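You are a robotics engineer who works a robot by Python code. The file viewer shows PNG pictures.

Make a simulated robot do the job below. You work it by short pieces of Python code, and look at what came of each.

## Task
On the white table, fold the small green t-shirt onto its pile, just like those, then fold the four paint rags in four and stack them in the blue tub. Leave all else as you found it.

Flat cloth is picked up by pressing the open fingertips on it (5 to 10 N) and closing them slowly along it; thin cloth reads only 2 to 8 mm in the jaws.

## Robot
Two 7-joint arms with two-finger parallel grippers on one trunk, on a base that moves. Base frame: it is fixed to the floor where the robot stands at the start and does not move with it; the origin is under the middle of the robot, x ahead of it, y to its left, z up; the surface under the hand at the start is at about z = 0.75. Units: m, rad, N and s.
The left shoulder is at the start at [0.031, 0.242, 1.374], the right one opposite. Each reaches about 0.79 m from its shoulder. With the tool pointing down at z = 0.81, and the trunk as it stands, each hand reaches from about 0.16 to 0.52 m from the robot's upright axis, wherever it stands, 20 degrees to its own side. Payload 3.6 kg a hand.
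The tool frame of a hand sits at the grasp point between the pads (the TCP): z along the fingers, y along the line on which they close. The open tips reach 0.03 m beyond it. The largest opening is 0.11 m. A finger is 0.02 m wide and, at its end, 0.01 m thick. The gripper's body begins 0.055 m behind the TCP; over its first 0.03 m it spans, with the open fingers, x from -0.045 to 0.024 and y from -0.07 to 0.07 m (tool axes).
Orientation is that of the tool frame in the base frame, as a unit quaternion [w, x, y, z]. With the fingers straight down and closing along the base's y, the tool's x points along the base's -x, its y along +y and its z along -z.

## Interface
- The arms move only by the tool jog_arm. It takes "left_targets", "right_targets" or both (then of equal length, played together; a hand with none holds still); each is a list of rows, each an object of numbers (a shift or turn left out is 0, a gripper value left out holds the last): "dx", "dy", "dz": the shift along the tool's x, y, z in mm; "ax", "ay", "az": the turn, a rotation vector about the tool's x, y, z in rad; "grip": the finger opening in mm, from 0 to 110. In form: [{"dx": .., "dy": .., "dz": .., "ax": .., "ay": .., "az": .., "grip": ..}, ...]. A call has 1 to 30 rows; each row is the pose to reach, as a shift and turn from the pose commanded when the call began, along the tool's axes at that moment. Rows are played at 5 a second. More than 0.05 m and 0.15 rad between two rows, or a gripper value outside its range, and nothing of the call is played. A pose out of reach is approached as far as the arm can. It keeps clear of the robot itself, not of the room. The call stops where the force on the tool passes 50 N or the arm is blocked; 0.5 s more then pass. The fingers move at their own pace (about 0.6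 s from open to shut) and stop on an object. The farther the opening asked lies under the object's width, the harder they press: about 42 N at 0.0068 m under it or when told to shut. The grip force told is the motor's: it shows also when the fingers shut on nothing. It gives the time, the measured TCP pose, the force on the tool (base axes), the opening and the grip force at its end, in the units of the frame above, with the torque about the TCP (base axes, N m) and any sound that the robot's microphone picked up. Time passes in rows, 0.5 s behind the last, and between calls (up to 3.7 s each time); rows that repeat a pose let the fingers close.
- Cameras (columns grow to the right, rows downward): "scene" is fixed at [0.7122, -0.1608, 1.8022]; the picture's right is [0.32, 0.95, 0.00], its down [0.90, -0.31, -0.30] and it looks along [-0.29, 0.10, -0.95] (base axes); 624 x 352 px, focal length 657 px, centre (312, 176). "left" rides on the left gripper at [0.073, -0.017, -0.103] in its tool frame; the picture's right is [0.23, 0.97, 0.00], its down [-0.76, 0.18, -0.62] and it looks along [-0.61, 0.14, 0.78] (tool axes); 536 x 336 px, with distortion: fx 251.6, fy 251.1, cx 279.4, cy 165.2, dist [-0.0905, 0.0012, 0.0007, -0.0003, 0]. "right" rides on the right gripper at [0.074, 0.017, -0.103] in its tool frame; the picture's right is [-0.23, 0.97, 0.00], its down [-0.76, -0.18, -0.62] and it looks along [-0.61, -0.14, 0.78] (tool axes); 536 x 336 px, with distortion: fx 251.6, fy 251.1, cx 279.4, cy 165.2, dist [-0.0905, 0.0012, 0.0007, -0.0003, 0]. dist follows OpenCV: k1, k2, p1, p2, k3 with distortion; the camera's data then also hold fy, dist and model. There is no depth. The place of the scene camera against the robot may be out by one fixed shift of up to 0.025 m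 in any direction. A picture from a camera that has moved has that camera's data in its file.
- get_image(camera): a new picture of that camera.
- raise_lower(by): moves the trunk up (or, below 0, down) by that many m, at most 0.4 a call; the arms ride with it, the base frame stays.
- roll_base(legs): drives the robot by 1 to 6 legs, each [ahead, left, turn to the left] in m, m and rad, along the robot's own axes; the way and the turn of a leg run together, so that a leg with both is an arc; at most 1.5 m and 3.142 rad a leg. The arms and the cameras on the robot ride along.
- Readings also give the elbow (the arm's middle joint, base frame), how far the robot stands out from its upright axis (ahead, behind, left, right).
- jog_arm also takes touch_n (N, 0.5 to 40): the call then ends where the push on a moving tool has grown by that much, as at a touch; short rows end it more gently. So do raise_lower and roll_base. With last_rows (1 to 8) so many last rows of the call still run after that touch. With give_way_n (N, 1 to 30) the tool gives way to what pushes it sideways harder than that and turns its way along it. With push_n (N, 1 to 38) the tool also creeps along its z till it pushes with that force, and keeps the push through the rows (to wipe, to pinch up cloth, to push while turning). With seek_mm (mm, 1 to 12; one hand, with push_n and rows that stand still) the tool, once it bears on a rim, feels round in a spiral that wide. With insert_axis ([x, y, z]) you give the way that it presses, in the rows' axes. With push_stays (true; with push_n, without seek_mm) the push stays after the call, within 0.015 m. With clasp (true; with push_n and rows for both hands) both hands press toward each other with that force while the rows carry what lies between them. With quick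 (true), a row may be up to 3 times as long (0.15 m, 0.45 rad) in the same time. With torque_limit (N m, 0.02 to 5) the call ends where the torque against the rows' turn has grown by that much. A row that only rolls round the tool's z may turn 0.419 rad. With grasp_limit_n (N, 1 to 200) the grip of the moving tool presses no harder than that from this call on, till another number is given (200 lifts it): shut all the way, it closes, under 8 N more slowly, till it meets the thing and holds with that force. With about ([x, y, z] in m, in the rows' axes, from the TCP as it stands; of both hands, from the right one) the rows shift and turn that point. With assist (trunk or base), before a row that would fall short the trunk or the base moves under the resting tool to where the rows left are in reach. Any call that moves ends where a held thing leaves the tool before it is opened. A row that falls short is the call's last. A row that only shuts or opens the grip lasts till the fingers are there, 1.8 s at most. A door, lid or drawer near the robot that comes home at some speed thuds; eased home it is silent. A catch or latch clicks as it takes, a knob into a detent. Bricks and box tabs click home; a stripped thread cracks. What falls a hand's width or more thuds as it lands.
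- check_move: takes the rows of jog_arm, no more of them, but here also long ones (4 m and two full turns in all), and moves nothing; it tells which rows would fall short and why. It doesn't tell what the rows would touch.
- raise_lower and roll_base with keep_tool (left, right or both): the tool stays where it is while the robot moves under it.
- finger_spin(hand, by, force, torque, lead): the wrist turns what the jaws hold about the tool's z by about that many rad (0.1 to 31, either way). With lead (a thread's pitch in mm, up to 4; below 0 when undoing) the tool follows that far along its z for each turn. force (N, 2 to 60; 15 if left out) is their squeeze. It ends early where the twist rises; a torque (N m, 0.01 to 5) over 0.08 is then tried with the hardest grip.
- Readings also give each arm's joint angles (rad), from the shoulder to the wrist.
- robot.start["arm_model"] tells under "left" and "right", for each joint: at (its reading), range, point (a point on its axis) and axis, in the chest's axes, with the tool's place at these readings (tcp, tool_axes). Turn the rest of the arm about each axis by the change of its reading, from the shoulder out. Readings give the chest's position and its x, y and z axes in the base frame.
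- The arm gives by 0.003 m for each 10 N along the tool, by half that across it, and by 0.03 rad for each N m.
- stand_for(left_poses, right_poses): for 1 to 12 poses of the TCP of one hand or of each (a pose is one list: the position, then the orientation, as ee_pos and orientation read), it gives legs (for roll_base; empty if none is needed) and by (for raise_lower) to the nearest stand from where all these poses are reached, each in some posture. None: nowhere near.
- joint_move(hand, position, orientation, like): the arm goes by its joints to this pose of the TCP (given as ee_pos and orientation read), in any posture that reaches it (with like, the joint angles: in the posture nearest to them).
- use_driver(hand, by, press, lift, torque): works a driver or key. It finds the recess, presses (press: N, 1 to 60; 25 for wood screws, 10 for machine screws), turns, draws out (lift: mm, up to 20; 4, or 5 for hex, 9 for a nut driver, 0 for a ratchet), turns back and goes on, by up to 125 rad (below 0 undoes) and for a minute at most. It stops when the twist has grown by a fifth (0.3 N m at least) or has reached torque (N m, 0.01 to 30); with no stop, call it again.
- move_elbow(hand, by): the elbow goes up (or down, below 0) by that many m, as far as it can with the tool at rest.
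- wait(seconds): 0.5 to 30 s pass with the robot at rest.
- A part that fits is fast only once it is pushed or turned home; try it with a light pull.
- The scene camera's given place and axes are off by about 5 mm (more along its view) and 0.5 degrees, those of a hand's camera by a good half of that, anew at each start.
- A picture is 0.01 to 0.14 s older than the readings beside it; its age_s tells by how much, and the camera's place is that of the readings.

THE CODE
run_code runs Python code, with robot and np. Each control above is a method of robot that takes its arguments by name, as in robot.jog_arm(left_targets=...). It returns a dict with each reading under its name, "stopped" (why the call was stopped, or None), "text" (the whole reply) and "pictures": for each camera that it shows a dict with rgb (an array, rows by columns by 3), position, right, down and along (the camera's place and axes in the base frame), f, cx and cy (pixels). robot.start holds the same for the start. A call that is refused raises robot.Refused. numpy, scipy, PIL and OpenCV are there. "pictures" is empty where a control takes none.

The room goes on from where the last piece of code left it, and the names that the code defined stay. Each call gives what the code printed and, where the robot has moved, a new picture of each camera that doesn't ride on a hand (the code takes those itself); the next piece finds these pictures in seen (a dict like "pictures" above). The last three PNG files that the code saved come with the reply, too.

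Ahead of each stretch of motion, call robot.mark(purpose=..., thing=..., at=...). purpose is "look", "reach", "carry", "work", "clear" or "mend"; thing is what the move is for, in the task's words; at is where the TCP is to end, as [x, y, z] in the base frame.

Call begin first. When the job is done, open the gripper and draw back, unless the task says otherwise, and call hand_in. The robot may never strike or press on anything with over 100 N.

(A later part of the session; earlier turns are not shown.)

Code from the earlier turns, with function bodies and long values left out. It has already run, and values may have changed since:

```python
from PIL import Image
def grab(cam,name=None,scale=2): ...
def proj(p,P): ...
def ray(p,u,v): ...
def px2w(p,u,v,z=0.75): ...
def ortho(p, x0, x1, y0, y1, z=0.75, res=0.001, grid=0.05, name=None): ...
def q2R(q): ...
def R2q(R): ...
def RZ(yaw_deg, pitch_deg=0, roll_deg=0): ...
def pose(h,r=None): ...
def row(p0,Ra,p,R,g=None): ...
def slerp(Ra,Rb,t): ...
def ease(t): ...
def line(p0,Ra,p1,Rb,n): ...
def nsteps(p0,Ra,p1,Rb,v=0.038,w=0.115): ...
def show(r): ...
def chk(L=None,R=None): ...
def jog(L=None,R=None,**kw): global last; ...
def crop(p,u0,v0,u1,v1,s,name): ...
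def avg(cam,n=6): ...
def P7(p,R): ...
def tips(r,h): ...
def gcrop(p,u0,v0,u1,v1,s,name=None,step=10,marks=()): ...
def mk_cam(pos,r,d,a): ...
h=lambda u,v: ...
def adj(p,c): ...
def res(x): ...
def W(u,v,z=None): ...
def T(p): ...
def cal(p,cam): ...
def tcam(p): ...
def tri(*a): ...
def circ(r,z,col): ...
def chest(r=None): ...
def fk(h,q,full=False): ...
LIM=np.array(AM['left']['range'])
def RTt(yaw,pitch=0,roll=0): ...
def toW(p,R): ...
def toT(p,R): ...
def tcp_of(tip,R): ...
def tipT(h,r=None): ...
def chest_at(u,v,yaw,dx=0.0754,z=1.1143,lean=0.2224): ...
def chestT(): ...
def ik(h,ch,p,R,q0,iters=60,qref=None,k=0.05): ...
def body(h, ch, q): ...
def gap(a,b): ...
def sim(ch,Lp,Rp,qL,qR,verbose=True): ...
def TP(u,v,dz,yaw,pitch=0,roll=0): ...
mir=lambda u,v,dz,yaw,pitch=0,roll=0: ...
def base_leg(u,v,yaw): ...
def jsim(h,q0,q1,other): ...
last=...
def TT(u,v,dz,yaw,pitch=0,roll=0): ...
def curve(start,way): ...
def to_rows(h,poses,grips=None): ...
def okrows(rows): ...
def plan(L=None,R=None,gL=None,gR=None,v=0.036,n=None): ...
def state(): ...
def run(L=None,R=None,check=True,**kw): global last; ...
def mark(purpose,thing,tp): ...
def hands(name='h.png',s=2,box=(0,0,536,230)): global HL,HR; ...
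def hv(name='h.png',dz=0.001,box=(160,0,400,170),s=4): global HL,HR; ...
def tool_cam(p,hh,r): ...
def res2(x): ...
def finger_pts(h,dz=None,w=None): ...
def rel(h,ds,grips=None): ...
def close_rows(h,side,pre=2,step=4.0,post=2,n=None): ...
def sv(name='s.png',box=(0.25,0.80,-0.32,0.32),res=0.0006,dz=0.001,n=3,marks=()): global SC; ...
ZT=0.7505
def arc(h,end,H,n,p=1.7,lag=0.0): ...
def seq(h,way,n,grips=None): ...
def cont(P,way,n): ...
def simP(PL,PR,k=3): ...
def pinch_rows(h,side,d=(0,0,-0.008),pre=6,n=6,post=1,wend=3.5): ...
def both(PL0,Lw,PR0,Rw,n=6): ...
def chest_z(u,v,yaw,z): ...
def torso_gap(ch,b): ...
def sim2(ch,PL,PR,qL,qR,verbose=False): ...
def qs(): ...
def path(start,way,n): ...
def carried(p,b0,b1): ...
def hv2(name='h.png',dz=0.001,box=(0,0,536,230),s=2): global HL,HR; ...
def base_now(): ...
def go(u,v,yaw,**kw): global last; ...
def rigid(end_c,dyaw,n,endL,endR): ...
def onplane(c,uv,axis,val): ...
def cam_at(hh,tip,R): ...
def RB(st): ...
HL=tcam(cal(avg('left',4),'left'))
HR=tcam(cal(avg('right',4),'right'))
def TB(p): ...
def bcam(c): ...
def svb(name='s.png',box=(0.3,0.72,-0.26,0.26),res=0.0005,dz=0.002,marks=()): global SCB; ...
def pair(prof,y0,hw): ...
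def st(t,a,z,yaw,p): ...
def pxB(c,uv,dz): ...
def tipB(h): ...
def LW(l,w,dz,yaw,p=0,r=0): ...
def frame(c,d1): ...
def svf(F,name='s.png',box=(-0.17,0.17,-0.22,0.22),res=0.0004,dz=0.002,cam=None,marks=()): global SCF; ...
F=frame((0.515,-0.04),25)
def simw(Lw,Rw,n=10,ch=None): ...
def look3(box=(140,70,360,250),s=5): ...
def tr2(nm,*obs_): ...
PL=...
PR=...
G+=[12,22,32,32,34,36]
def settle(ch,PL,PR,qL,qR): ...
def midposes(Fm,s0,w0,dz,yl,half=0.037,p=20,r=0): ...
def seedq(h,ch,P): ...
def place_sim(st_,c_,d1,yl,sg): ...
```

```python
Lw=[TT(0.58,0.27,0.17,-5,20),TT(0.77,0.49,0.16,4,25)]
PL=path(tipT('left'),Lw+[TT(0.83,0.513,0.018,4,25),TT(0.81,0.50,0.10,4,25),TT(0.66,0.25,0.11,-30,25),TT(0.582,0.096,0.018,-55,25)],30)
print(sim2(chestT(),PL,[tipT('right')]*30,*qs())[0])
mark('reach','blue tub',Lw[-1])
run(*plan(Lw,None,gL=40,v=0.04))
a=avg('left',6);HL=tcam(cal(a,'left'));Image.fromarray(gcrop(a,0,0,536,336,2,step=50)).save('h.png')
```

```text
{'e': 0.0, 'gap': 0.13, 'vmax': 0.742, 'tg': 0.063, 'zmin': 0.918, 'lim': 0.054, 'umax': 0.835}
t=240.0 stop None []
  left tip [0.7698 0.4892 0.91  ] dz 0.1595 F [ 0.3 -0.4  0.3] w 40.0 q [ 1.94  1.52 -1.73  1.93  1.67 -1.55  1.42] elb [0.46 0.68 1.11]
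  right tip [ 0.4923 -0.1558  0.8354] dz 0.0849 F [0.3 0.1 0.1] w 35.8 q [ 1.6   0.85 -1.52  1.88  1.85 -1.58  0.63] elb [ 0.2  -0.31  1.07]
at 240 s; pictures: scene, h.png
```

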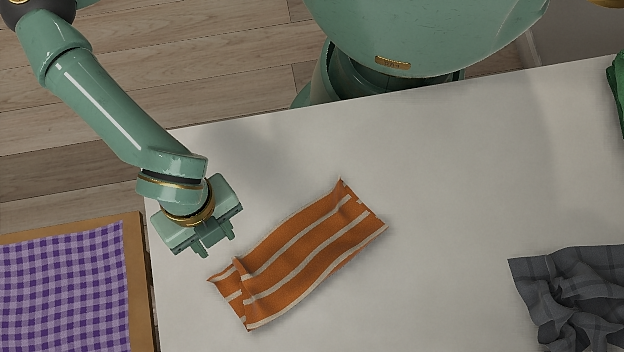

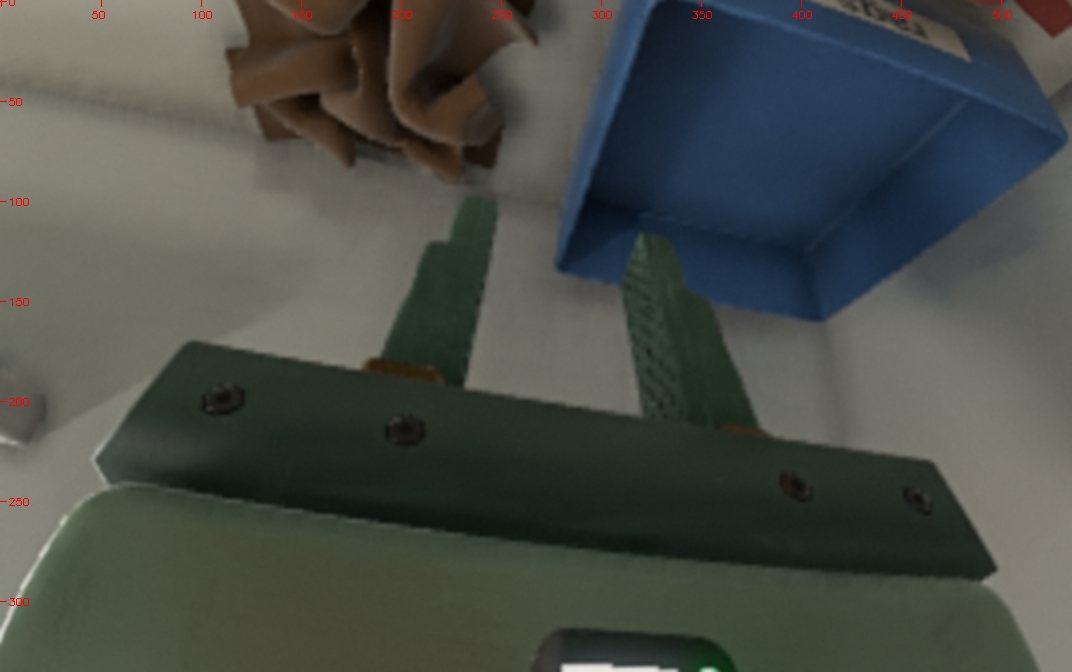

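```python
A1=a;HT1=HL
g=a['rgb'].astype(float);g=np.clip((g/255)**0.6*300,0,255).astype(np.uint8);a3=dict(a);a3['rgb']=g
Image.fromarray(gcrop(a3,260,0,536,180,4,step=20)).save('h.png')
Image.fromarray(gcrop(a3,100,0,290,110,6,step=20)).save('b.png')
for z in(0.795,0.803,0.81):
    print(z,[px2w(HL,x,y,z)[:2].round(3) for x,y in[(278,135),(410,161),(535,70),(318,3)]])
print([px2w(HL,x,y,0.754)[:2].round(3) for x,y in[(402,124),(482,51)]])
```

```text
0.795 [array([0.953, 0.527]), array([0.937, 0.746]), array([0.73 , 0.732]), array([0.756, 0.507])]
0.803 [array([0.941, 0.525]), array([0.926, 0.735]), array([0.727, 0.722]), array([0.752, 0.505])]
0.81 [array([0.931, 0.523]), array([0.916, 0.725]), array([0.725, 0.712]), array([0.748, 0.504])]
[array([0.905, 0.71 ]), array([0.758, 0.703])]
at 240 s; pictures: h.png, b.png
```

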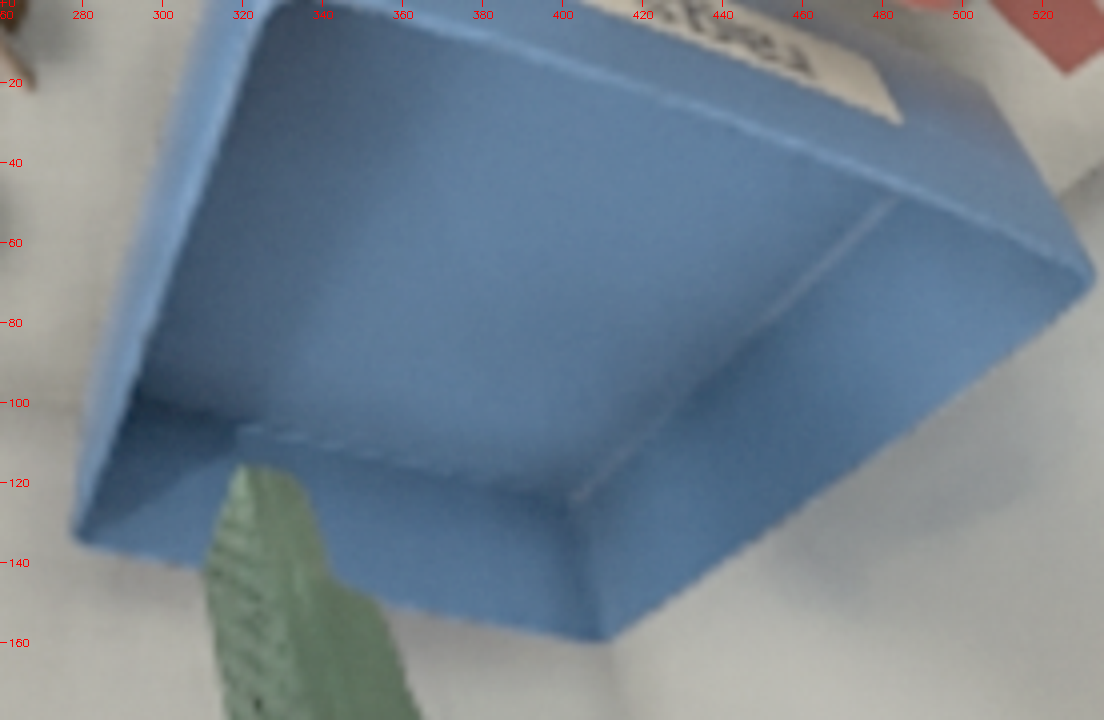

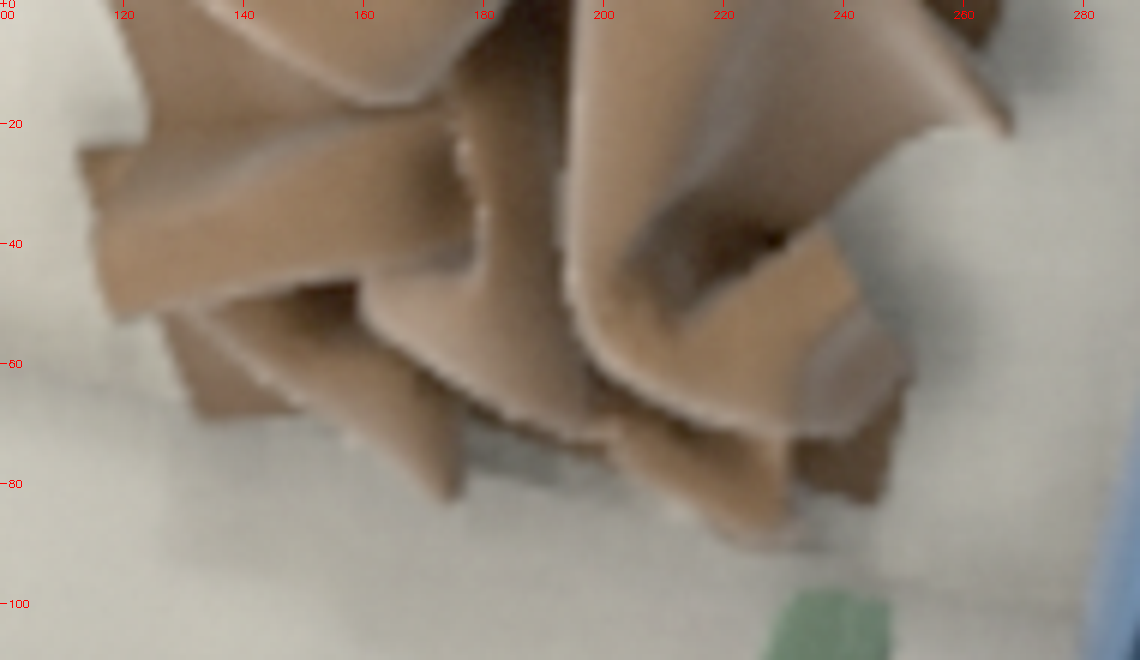

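```python
print(px2w(HL,504,20,ZT)[:2].round(3))
GT=TT(0.838,0.516,0.026,5.5,25)
Lw=[TT(0.815,0.513,0.085,5.5,25),GT]
print(simw(Lw,None) if 0 else sim2(chestT(),path(tipT('left'),Lw,8),None,*qs())[0])
mark('reach','blue tub',GT)
L,_=plan(Lw,None,gL=34,v=0.025)
run(L,None)
hv2(dz=None)
```

```text
[0.72  0.695]
{'e': 0.0, 'gap': 0.363, 'vmax': 0.737, 'tg': 0.208, 'zmin': 0.926, 'lim': 0.628, 'umax': 0.844}
t=241.9 stop None []
  left tip [0.8377 0.5157 0.7766] dz 0.0261 F [-0.1 -0.1  0.2] w 33.9 q [ 1.7   1.3  -1.9   1.48  1.47 -0.99  1.2 ] elb [0.51 0.64 1.09]
  right tip [ 0.4923 -0.1558  0.8355] dz 0.0850 F [ 0.1  0.  -0.1] w 35.8 q [ 1.6   0.85 -1.52  1.88  1.85 -1.58  0.63] elb [ 0.2  -0.31  1.07]
at 242 s; pictures: scene, h.png
```

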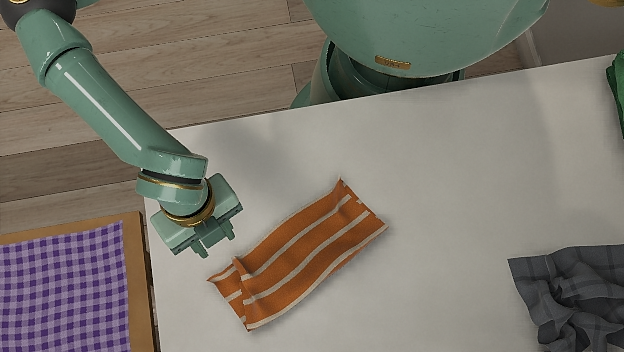

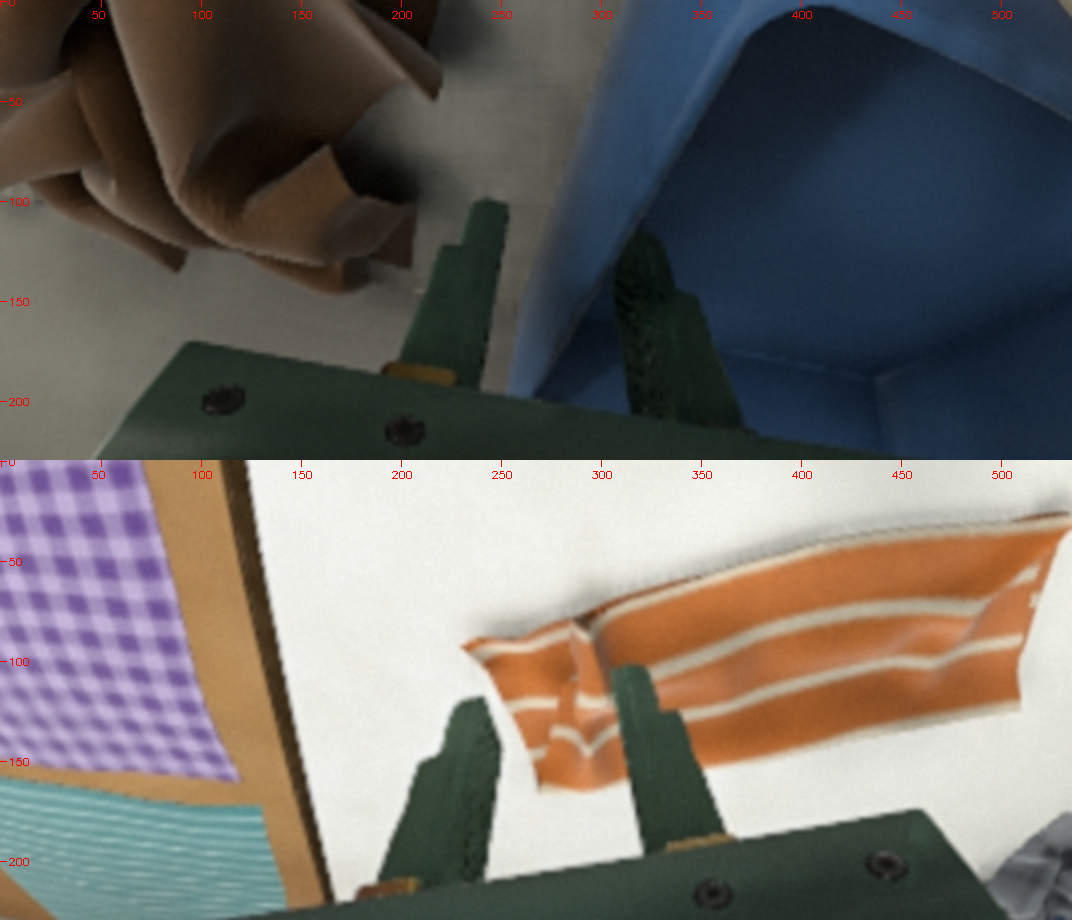

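```python
HT2=HL;A2=avg('left',4)
tp=tipT('left')
run(to_rows('left',[tp]*4,[16,1,1,1]),None,grasp_limit_n=22)
print(last['text'][:900])
```

```text
t=243.9 stop None []
  left tip [0.8377 0.5155 0.7778] dz 0.0273 F [-0.3  0.3  2.3] w 2.9 q [ 1.7   1.3  -1.9   1.48  1.48 -1.    1.18] elb [0.51 0.64 1.09]
  right tip [ 0.4921 -0.1559  0.8354] dz 0.0849 F [0.1 0.  0. ] w 35.8 q [ 1.6   0.85 -1.52  1.88  1.85 -1.58  0.63] elb [ 0.2  -0.31  1.07]
t: 243.9
left_ee_pos: [0.8908, 0.3899, 0.805]
left_orientation: [0.215, 0.024, 0.976, -0.007]
left_ft_force: [-0.3, 0.3, 2.3]
left_mean force: [0.05, 0.05, 0.97]
left_ft_torque: [0.02, 0.36, -0.06]
left_gripper_width: 0.0029
left_grip_force: 21.2
left_joint angles: [1.7, 1.299, -1.895, 1.482, 1.478, -0.997, 1.185]
left_elbow: [0.6001, 0.5569, 1.0931]
right_ee_pos: [0.4587, -0.2269, 0.8648]
right_orientation: [0.099, -0.144, 0.985, 0.013]
right_ft_force: [0.1, 0.0, 0.0]
right_mean force: [0.06, -0.01, -0.04]
right_ft_torque: [0.0, 0.0, 0.0]
right_gripper_width: 0.0358
right_grip_force: 0.1
right_joint angles: [1.595, 0.853, -1.517, 1.883, 1.852, -1.581, 0.632]
right_elbow: [0.1501, -0.3349, 1.0702]
left joints allow a turn about the tool's z of: [4.189, -1.745]
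trunk travel left (down, up): [-0.229, 0.534]
robot x, y, heading: [0.1314, 0.2232, -0.58]
stands out: [0.57, 0.33, 0.6, 0.52]
ch
at 244 s; pictures: scene
```

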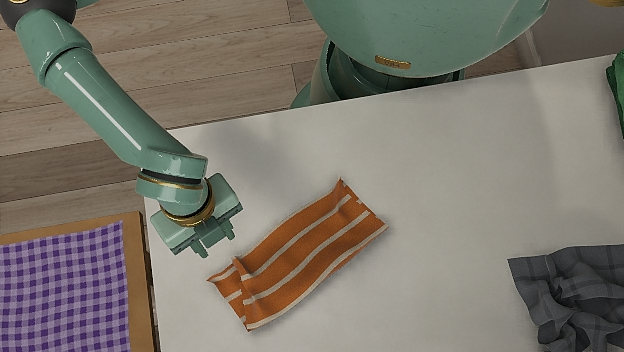

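```python
TUB0=GT
mark('carry','blue tub',TT(0.582,0.096,0.027,-55,25))
L=to_rows('left',[TT(0.8365,0.515,0.034,5.5,25),TT(0.834,0.513,0.046,5.5,25)])
run(L,None,touch_n=12)
print([l for l in last['text'].split('\n') if 'left_ft' in l or 'grip' in l]);hv2(dz=None)
```

```text
t=245.2 stop None []
  left tip [0.8343 0.5137 0.7954] dz 0.0449 F [ 0.2  0.2 -1.8] w 2.9 q [ 1.73  1.33 -1.88  1.54  1.47 -1.06  1.23] elb [0.51 0.64 1.1 ]
  right tip [ 0.4923 -0.1557  0.8353] dz 0.0848 F [-0.1 -0.  -0.2] w 35.8 q [ 1.6   0.85 -1.52  1.88  1.85 -1.58  0.63] elb [ 0.2  -0.31  1.07]
['left_ft_force: [0.2, 0.2, -1.8]', 'left_ft_torque: [-0.23, 0.06, -0.01]', 'left_gripper_width: 0.0029', 'left_grip_force: 21.2', 'right_gripper_width: 0.0358', 'right_grip_force: 0.1']
at 245 s; pictures: scene, h.png
```

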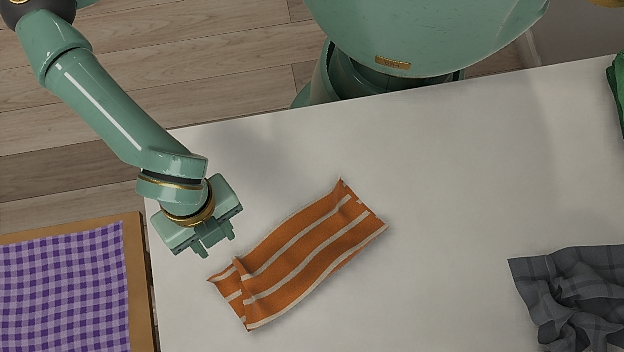

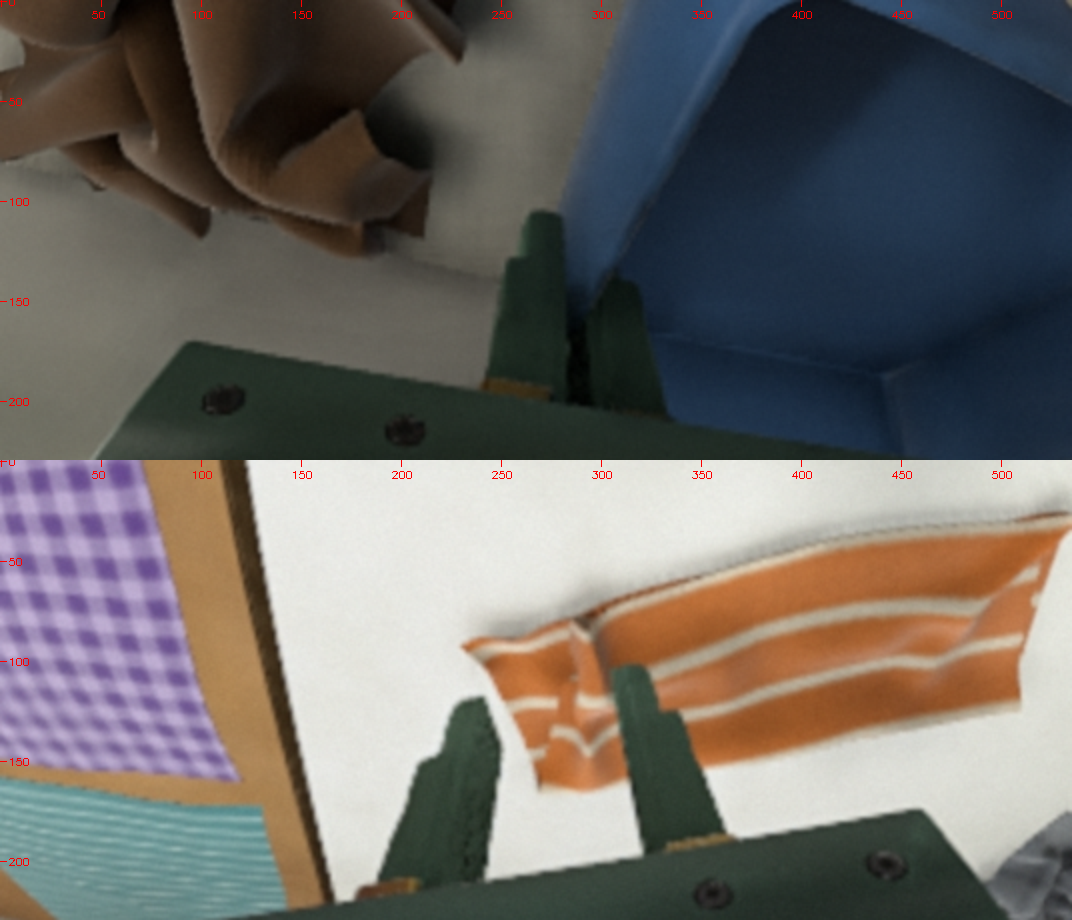

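```python
def tubhand(c_,yaw,dz=0.026):
    a_=np.radians(yaw);f_=np.array([np.cos(a_),np.sin(a_)]);l_=np.array([-np.sin(a_),np.cos(a_)])
    return TT(*(np.array(c_)-0.098*l_+0.008*f_),dz,yaw,25)
for c_,yaw in[((0.66,0.15),35),((0.655,0.155),30),((0.66,0.15),-55)]:
    Lw=[TT(0.825,0.50,0.105,5.5,25),tubhand((0.71,0.36),(5+yaw)/2,0.11),tubhand(c_,yaw,0.085),tubhand(c_,yaw)]
    PL=path(tipT('left'),Lw,24);r=sim2(chestT(),PL,[tipT('right')]*24,*qs());print(c_,yaw,r[0],r[1].round(2))
    L,_=plan(Lw,None,v=0.03);print(len(L),chk(L,None))
```

```text
(0.66, 0.15) 35 {'e': 0.0, 'gap': 0.151, 'vmax': 0.713, 'tg': 0.124, 'zmin': 0.926, 'lim': 0.364, 'umax': 0.837} [ 1.78  0.03 -2.11  1.04  1.91 -1.57  2.6 ]
19 every row is in reach
(0.655, 0.155) 30 {'e': 0.0, 'gap': 0.144, 'vmax': 0.713, 'tg': 0.131, 'zmin': 0.926, 'lim': 0.362, 'umax': 0.837} [ 1.76  0.09 -2.03  1.15  1.82 -1.61  2.61]
19 every row is in reach
(0.66, 0.15) -55 {'e': 0.0, 'gap': 0.171, 'vmax': 0.713, 'tg': 0.181, 'zmin': 0.926, 'lim': 0.3, 'umax': 0.837} [ 1.62  0.56 -1.84  1.99  1.24 -1.28  1.47]
21 every row is in reach
at 245 s; pictures: scene
```

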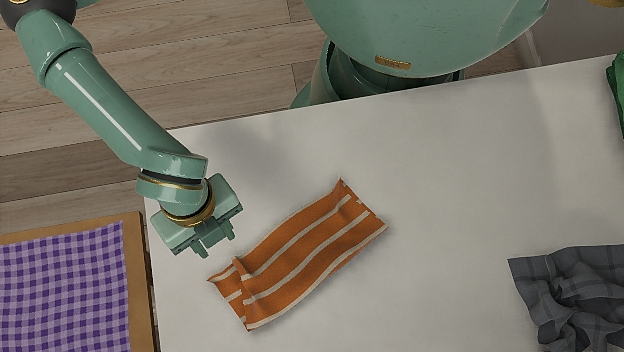

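```python
TUBC=(0.66,0.145);TUB1=tubhand(TUBC,35,0.0265)
Lw=[TT(0.825,0.50,0.105,5.5,25),tubhand((0.715,0.36),18,0.112),tubhand((0.662,0.16),33,0.095),tubhand(TUBC,35,0.036)]
mark('carry','blue tub',TUB1)
PL=[curve(tipT('left'),Lw)[0](ease((i+1)/20)) for i in range(20)]+[tubhand(TUBC,35,0.030),TUB1]
run(to_rows('left',PL),None)
print([l for l in last['text'].split('\n') if 'left_ft' in l]);sv(box=(0.35,0.78,-0.15,0.40),res=0.0005,dz=0.062)
```

```text
t=249.8 stop None []
  left tip [0.7219 0.0686 0.7767] dz 0.0262 F [ 0.5 -0.3 -0.2] w 2.9 q [ 1.7   0.05 -1.94  1.01  1.82 -1.7   2.61] elb [0.57 0.28 1.07]
  right tip [ 0.4921 -0.1561  0.8352] dz 0.0847 F [-0.3 -0.1 -0.3] w 35.8 q [ 1.6   0.85 -1.52  1.88  1.85 -1.58  0.63] elb [ 0.2  -0.31  1.07]
['left_ft_force: [0.4, -0.4, -0.2]', 'left_ft_torque: [-0.2, 0.06, 0.03]']
at 250 s; pictures: scene, s.png
```

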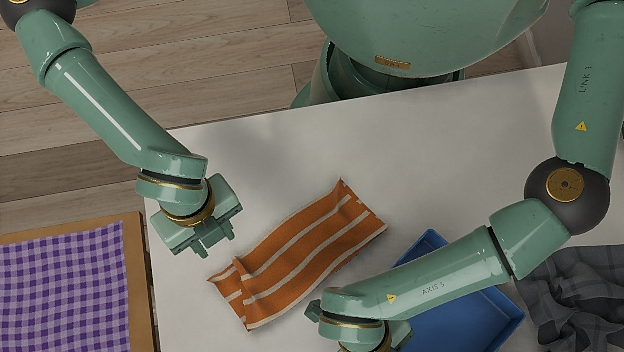

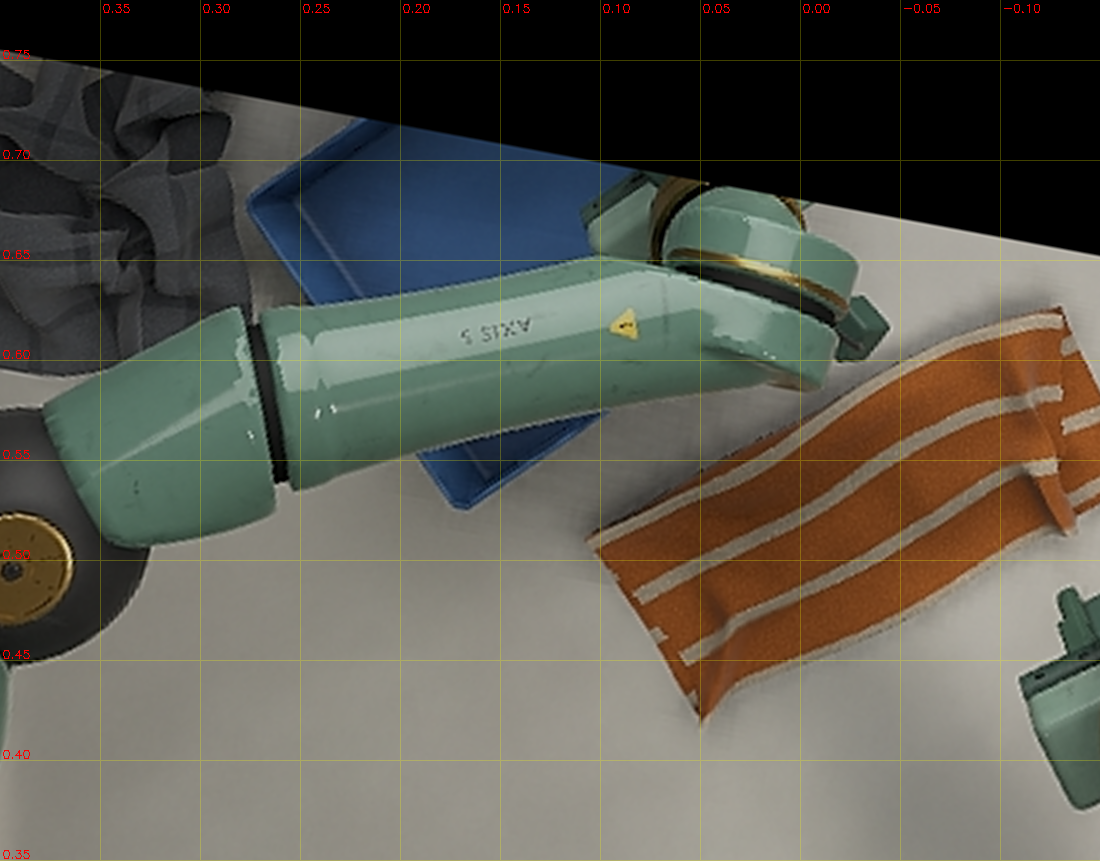

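```python
tp=tipT('left')
hl=F(0.036,0.008,0.028,0,-20);hr=F(-0.038,0.003,0.024,0,20)
PL,PR=both([tp,tp,(tp[0]+np.array([0,0,0.012]),tp[1])],[tubhand(TUBC,35,0.095),F(0.10,0.012,0.105,3,-5),F(0.045,0.008,0.055,0,-19),hl],[tipT('right')]*3,[F(-0.06,-0.04,0.07,0,17),F(-0.042,0.0,0.04,0,20),hr],12)
n=len(PL);print(n,sim2(chestT(),PL,PR,*qs())[0])
GL=[16,28]+[28]*4+[43]*(n-6);GR=[43]*n
mark('reach','orange paint rag',hl)
run(to_rows('left',PL,GL),to_rows('right',PR,GR),grasp_limit_n=200)
svf(F,box=(-0.12,0.30,-0.2,0.3),res=0.0005); hv2(dz=0.003,box=(0,0,536,200))
```

```text
15 {'e': 0.0, 'gap': 0.032, 'vmax': 0.478, 'tg': 0.125, 'zmin': 0.927, 'lim': 0.366, 'umax': 0.743}
t=253.9 stop None []
  left tip [ 0.5443 -0.0173  0.7772] dz 0.0267 F [0.5 0.2 0.2] w 42.9 q [ 1.54  0.12 -1.61  1.19  2.14 -1.54  2.34] elb [0.57 0.3  1.03]
  right tip [ 0.4792 -0.053   0.7753] dz 0.0248 F [-0.   0.1  0. ] w 42.9 q [ 1.39  0.76 -1.55  2.08  1.42 -1.39  0.9 ] elb [ 0.21 -0.29  1.02]
at 254 s; pictures: scene, s.png, h.png
```

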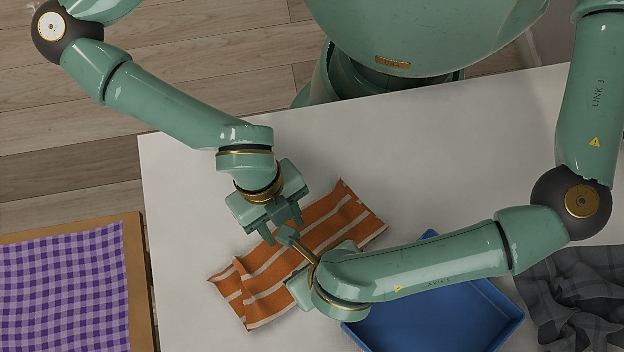

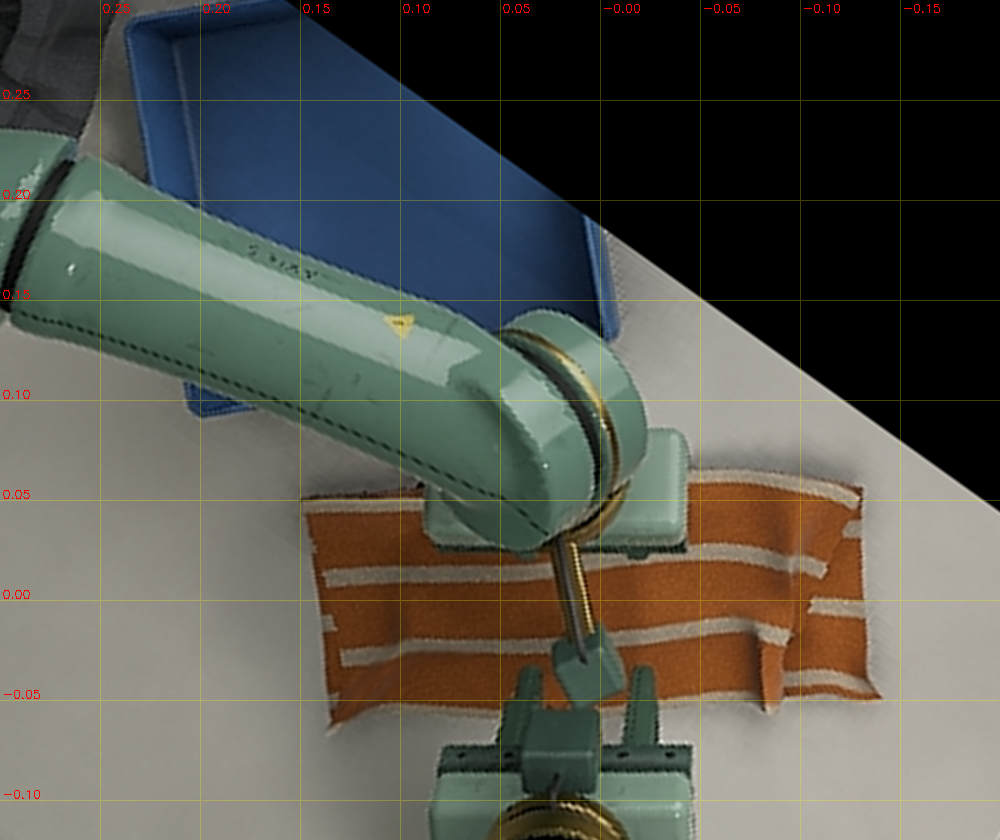

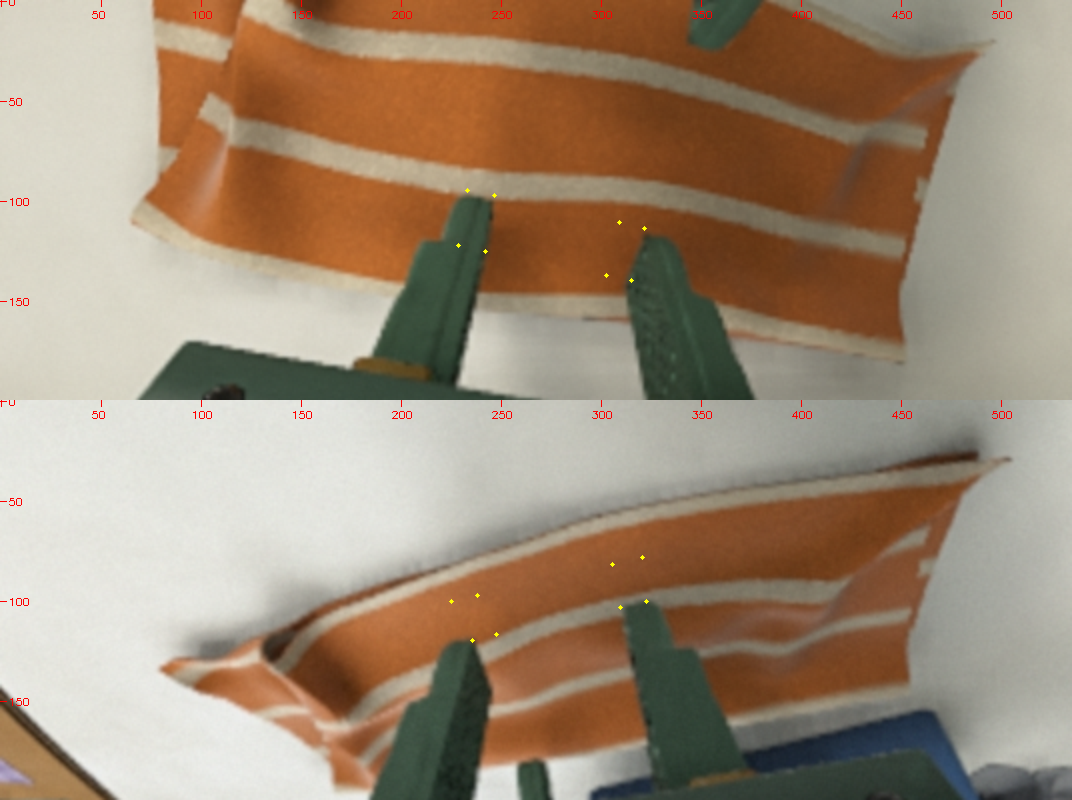

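```python
ps=avg('scene',4);SS=tcam(cal(ps,'scene'))
Image.fromarray(gcrop(ps,325,215,545,352,5,step=20)).save('a.png')
X=tr2('tub near-left',(SS,430,229),(HR,465,155))
for z in(0.81,X[2]): print(z,[px2w(SS,x,y,z)[:2].round(3) for x,y in[(430,228),(526,316),(340,325)]])
mark('reach','orange paint rag',F(0.036,0.008,0.0,0,-20))
run(pinch_rows('left',0,(0,0,-0.017),n=8),pinch_rows('right',0,(0,0,-0.017),n=8),push_n=9)
hv2(dz=None,box=(0,0,536,200))
```

```text
tub near-left F [0.0985 0.1927] dz -0.0013 T [0.523 0.176] res [0.011 0.011]
0.81 [array([0.524, 0.171]), array([0.681, 0.279]), array([0.643, 0.005])]
0.749194489315791 [array([0.513, 0.184]), array([0.678, 0.299]), array([0.638, 0.008])]
t=262.0 stop None []
  left tip [ 0.541  -0.0186  0.7546] dz 0.0041 F [ 0.1 -0.7 10. ] w 5.8 q [ 1.5   0.1  -1.61  1.15  2.1  -1.5   2.31] elb [0.56 0.29 1.02]
  right tip [ 0.4829 -0.0508  0.7526] dz 0.0021 F [-0.2 -0.5 10. ] w 2.2 q [ 1.34  0.74 -1.56  2.03  1.35 -1.35  0.86] elb [ 0.21 -0.29  1.  ]
at 262 s; pictures: scene, a.png, h.png
```

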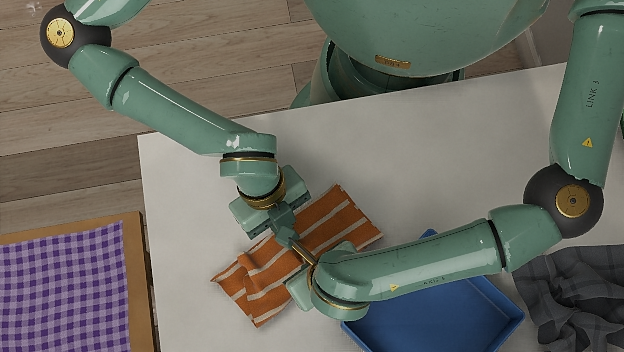

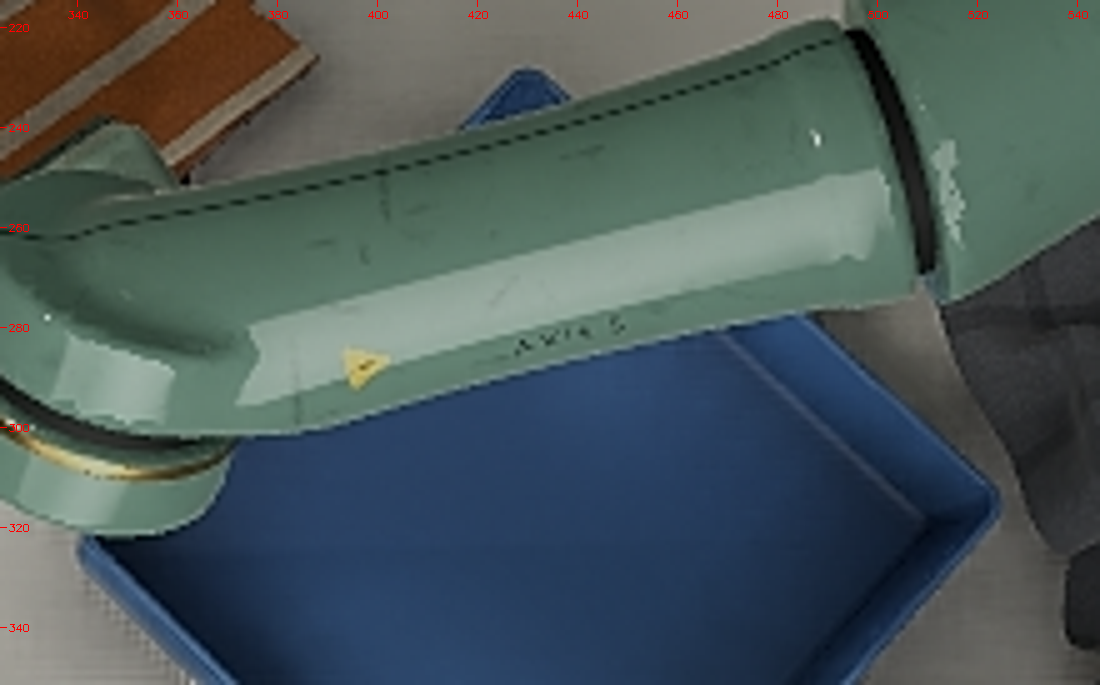

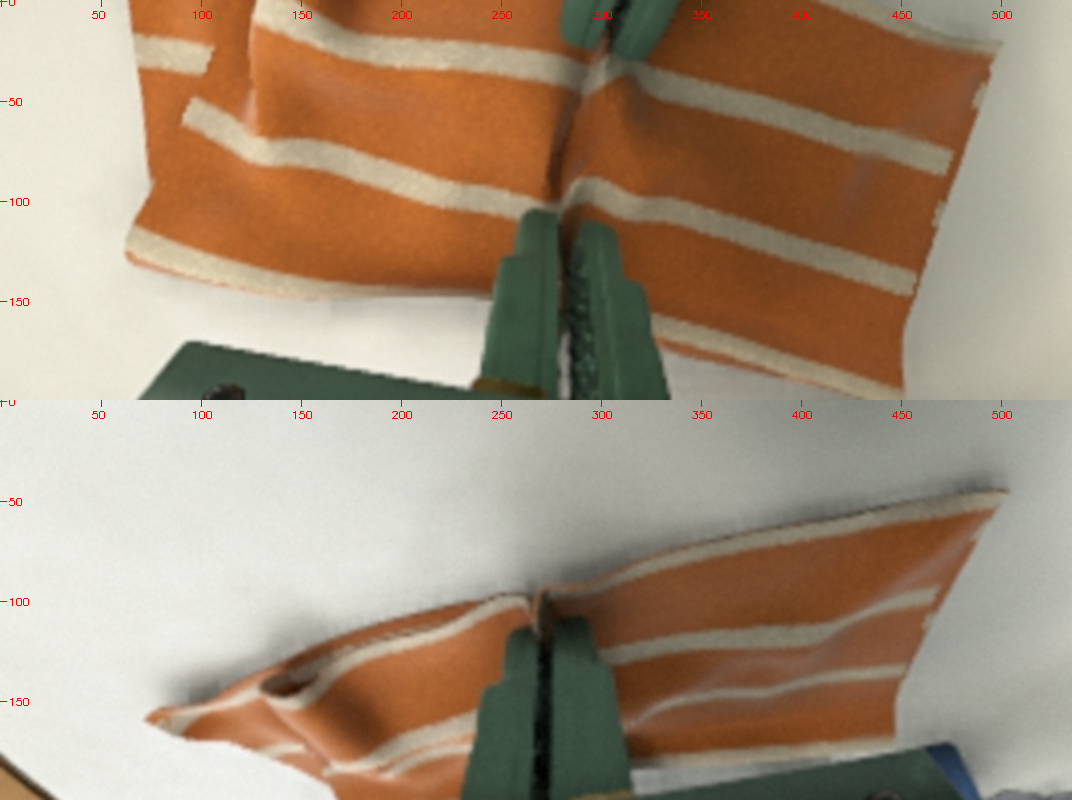

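```python
b=avg('right',8);a=avg('left',8)
Image.fromarray(np.vstack([gcrop(b,220,75,330,145,9,step=10),gcrop(a,240,0,350,70,9,step=10)])).save('b.png')
svf(F,box=(-0.10,0.10,-0.17,0.17),res=0.0003)
```

```text
at 262 s; pictures: b.png, s.png
```

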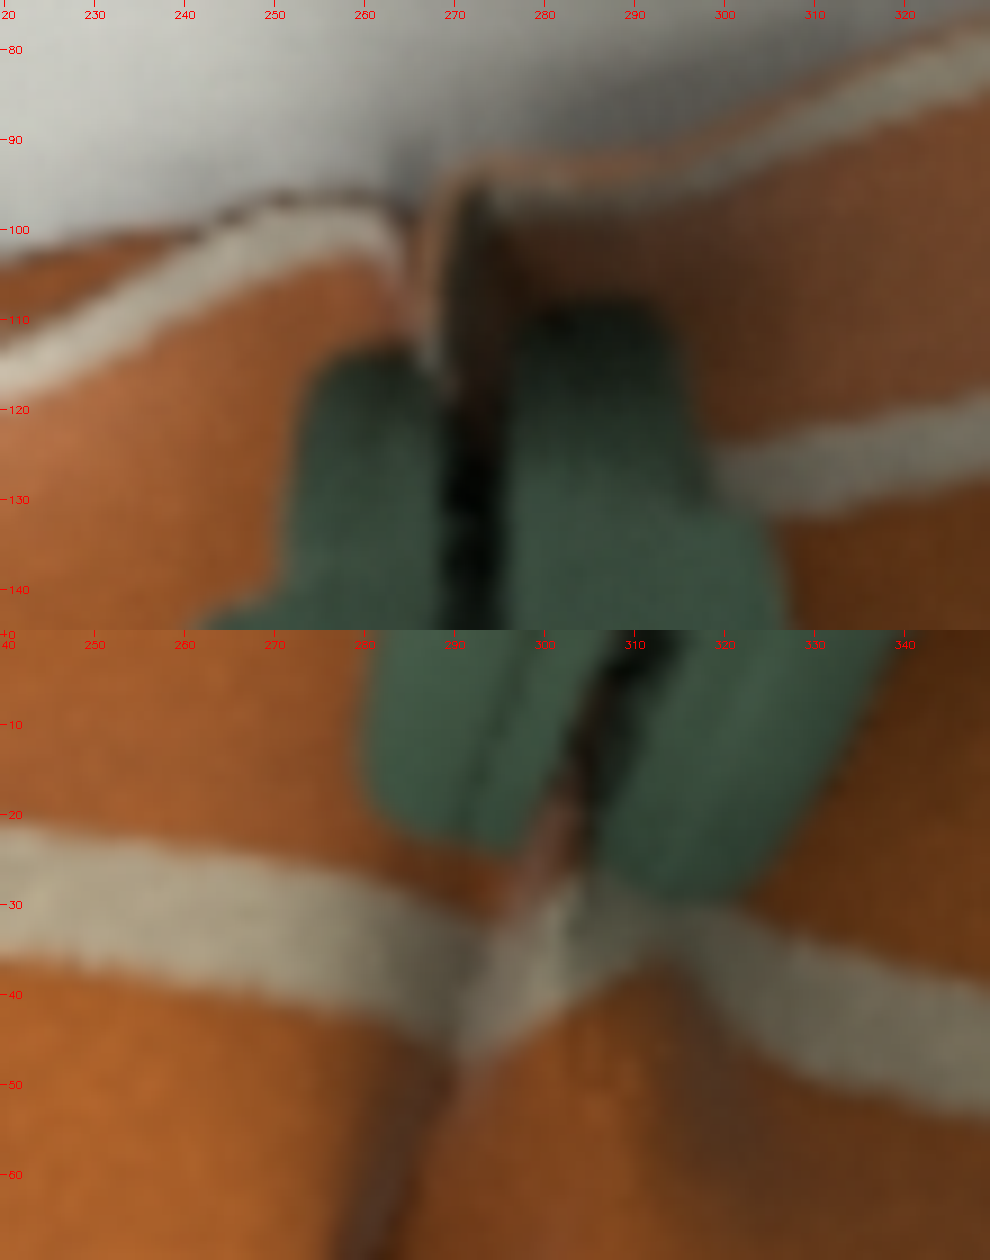

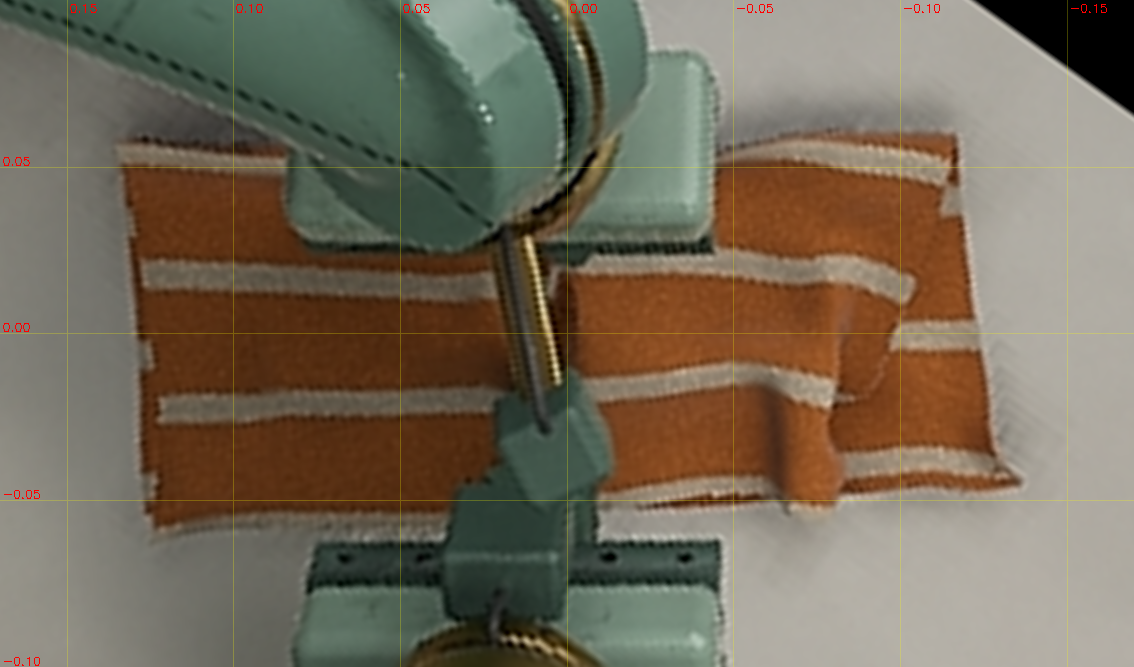

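```python
Lw=[F(0.034,0.008,0.055,0,-20)];Rw=[F(-0.036,0.003,0.052,0,20)]
mark('work','orange paint rag',Lw[-1])
run(*plan(Lw,Rw,n=4)); hv2(dz=None,box=(100,0,450,200),s=3)
```

```text
t=263.4 stop None []
  left tip [ 0.5426 -0.0184  0.8016] dz 0.0511 F [ 0.8 -0.2 -0.1] w 1.9 q [ 1.58  0.12 -1.6   1.21  2.2  -1.59  2.39] elb [0.57 0.3  1.05]
  right tip [ 0.4809 -0.0531  0.7991] dz 0.0486 F [ 0.1  0.1 -0.2] w 2.2 q [ 1.44  0.76 -1.53  2.1   1.5  -1.44  0.92] elb [ 0.21 -0.29  1.03]
at 263 s; pictures: scene, h.png
```

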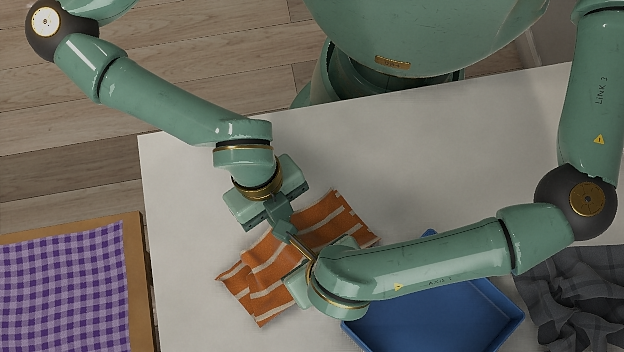

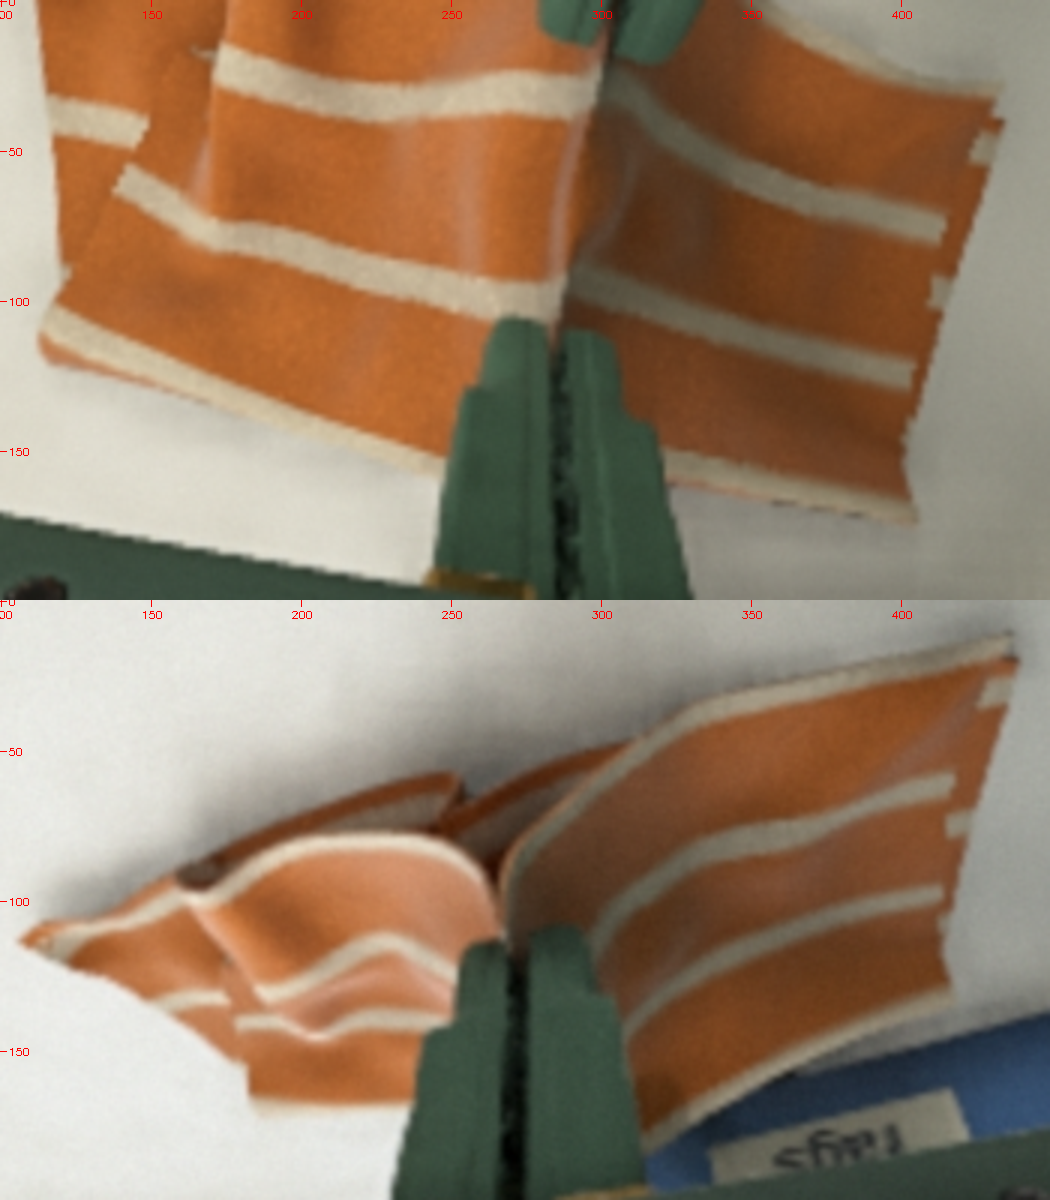

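```python
mark('mend','orange paint rag',F(0.036,0.008,0.0,0,-20))
PL=path(tipT('left'),[F(0.036,0.008,0.016,0,-20)],3)+[F(0.036,0.008,0.015,0,-20)]*3
PR=path(tipT('right'),[F(-0.038,0.003,0.013,0,20)],3)+[F(-0.038,0.003,0.012,0,20)]*3
G=[None,None,None,30,58,58]
run(to_rows('left',PL,G),to_rows('right',PR,G))
hv2('a.png',dz=0.003,box=(100,0,450,200),s=3)
run(pinch_rows('left',0,(0,0,-0.008),n=10,pre=5),pinch_rows('right',0,(0,0,-0.008),n=10,pre=5),push_n=10)
hv2(dz=None,box=(100,0,450,200),s=3);svf(F,box=(-0.10,0.10,-0.17,0.17),res=0.0003)
```

```text
t=265.4 stop None []
  left tip [ 0.5449 -0.0168  0.7653] dz 0.0148 F [ 0.4 -0.1 -0.2] w 57.9 q [ 1.52  0.11 -1.6   1.16  2.13 -1.53  2.32] elb [0.57 0.3  1.03]
  right tip [ 0.4799 -0.0535  0.7622] dz 0.0117 F [0.1 0.1 0. ] w 57.9 q [ 1.36  0.75 -1.55  2.06  1.38 -1.38  0.88] elb [ 0.21 -0.29  1.01]
t=275.8 stop None []
  left tip [ 0.5417 -0.0182  0.7548] dz 0.0043 F [-1.   2.9 12.8] w 6.1 q [ 1.49  0.1  -1.6   1.14  2.11 -1.52  2.3 ] elb [0.56 0.29 1.02]
  right tip [ 0.4816 -0.052   0.753 ] dz 0.0025 F [-0.8 -0.4  9.2] w 5.8 q [ 1.33  0.74 -1.55  2.03  1.35 -1.35  0.86] elb [ 0.21 -0.29  1.  ]
at 276 s; pictures: scene, a.png, h.png, s.png
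```

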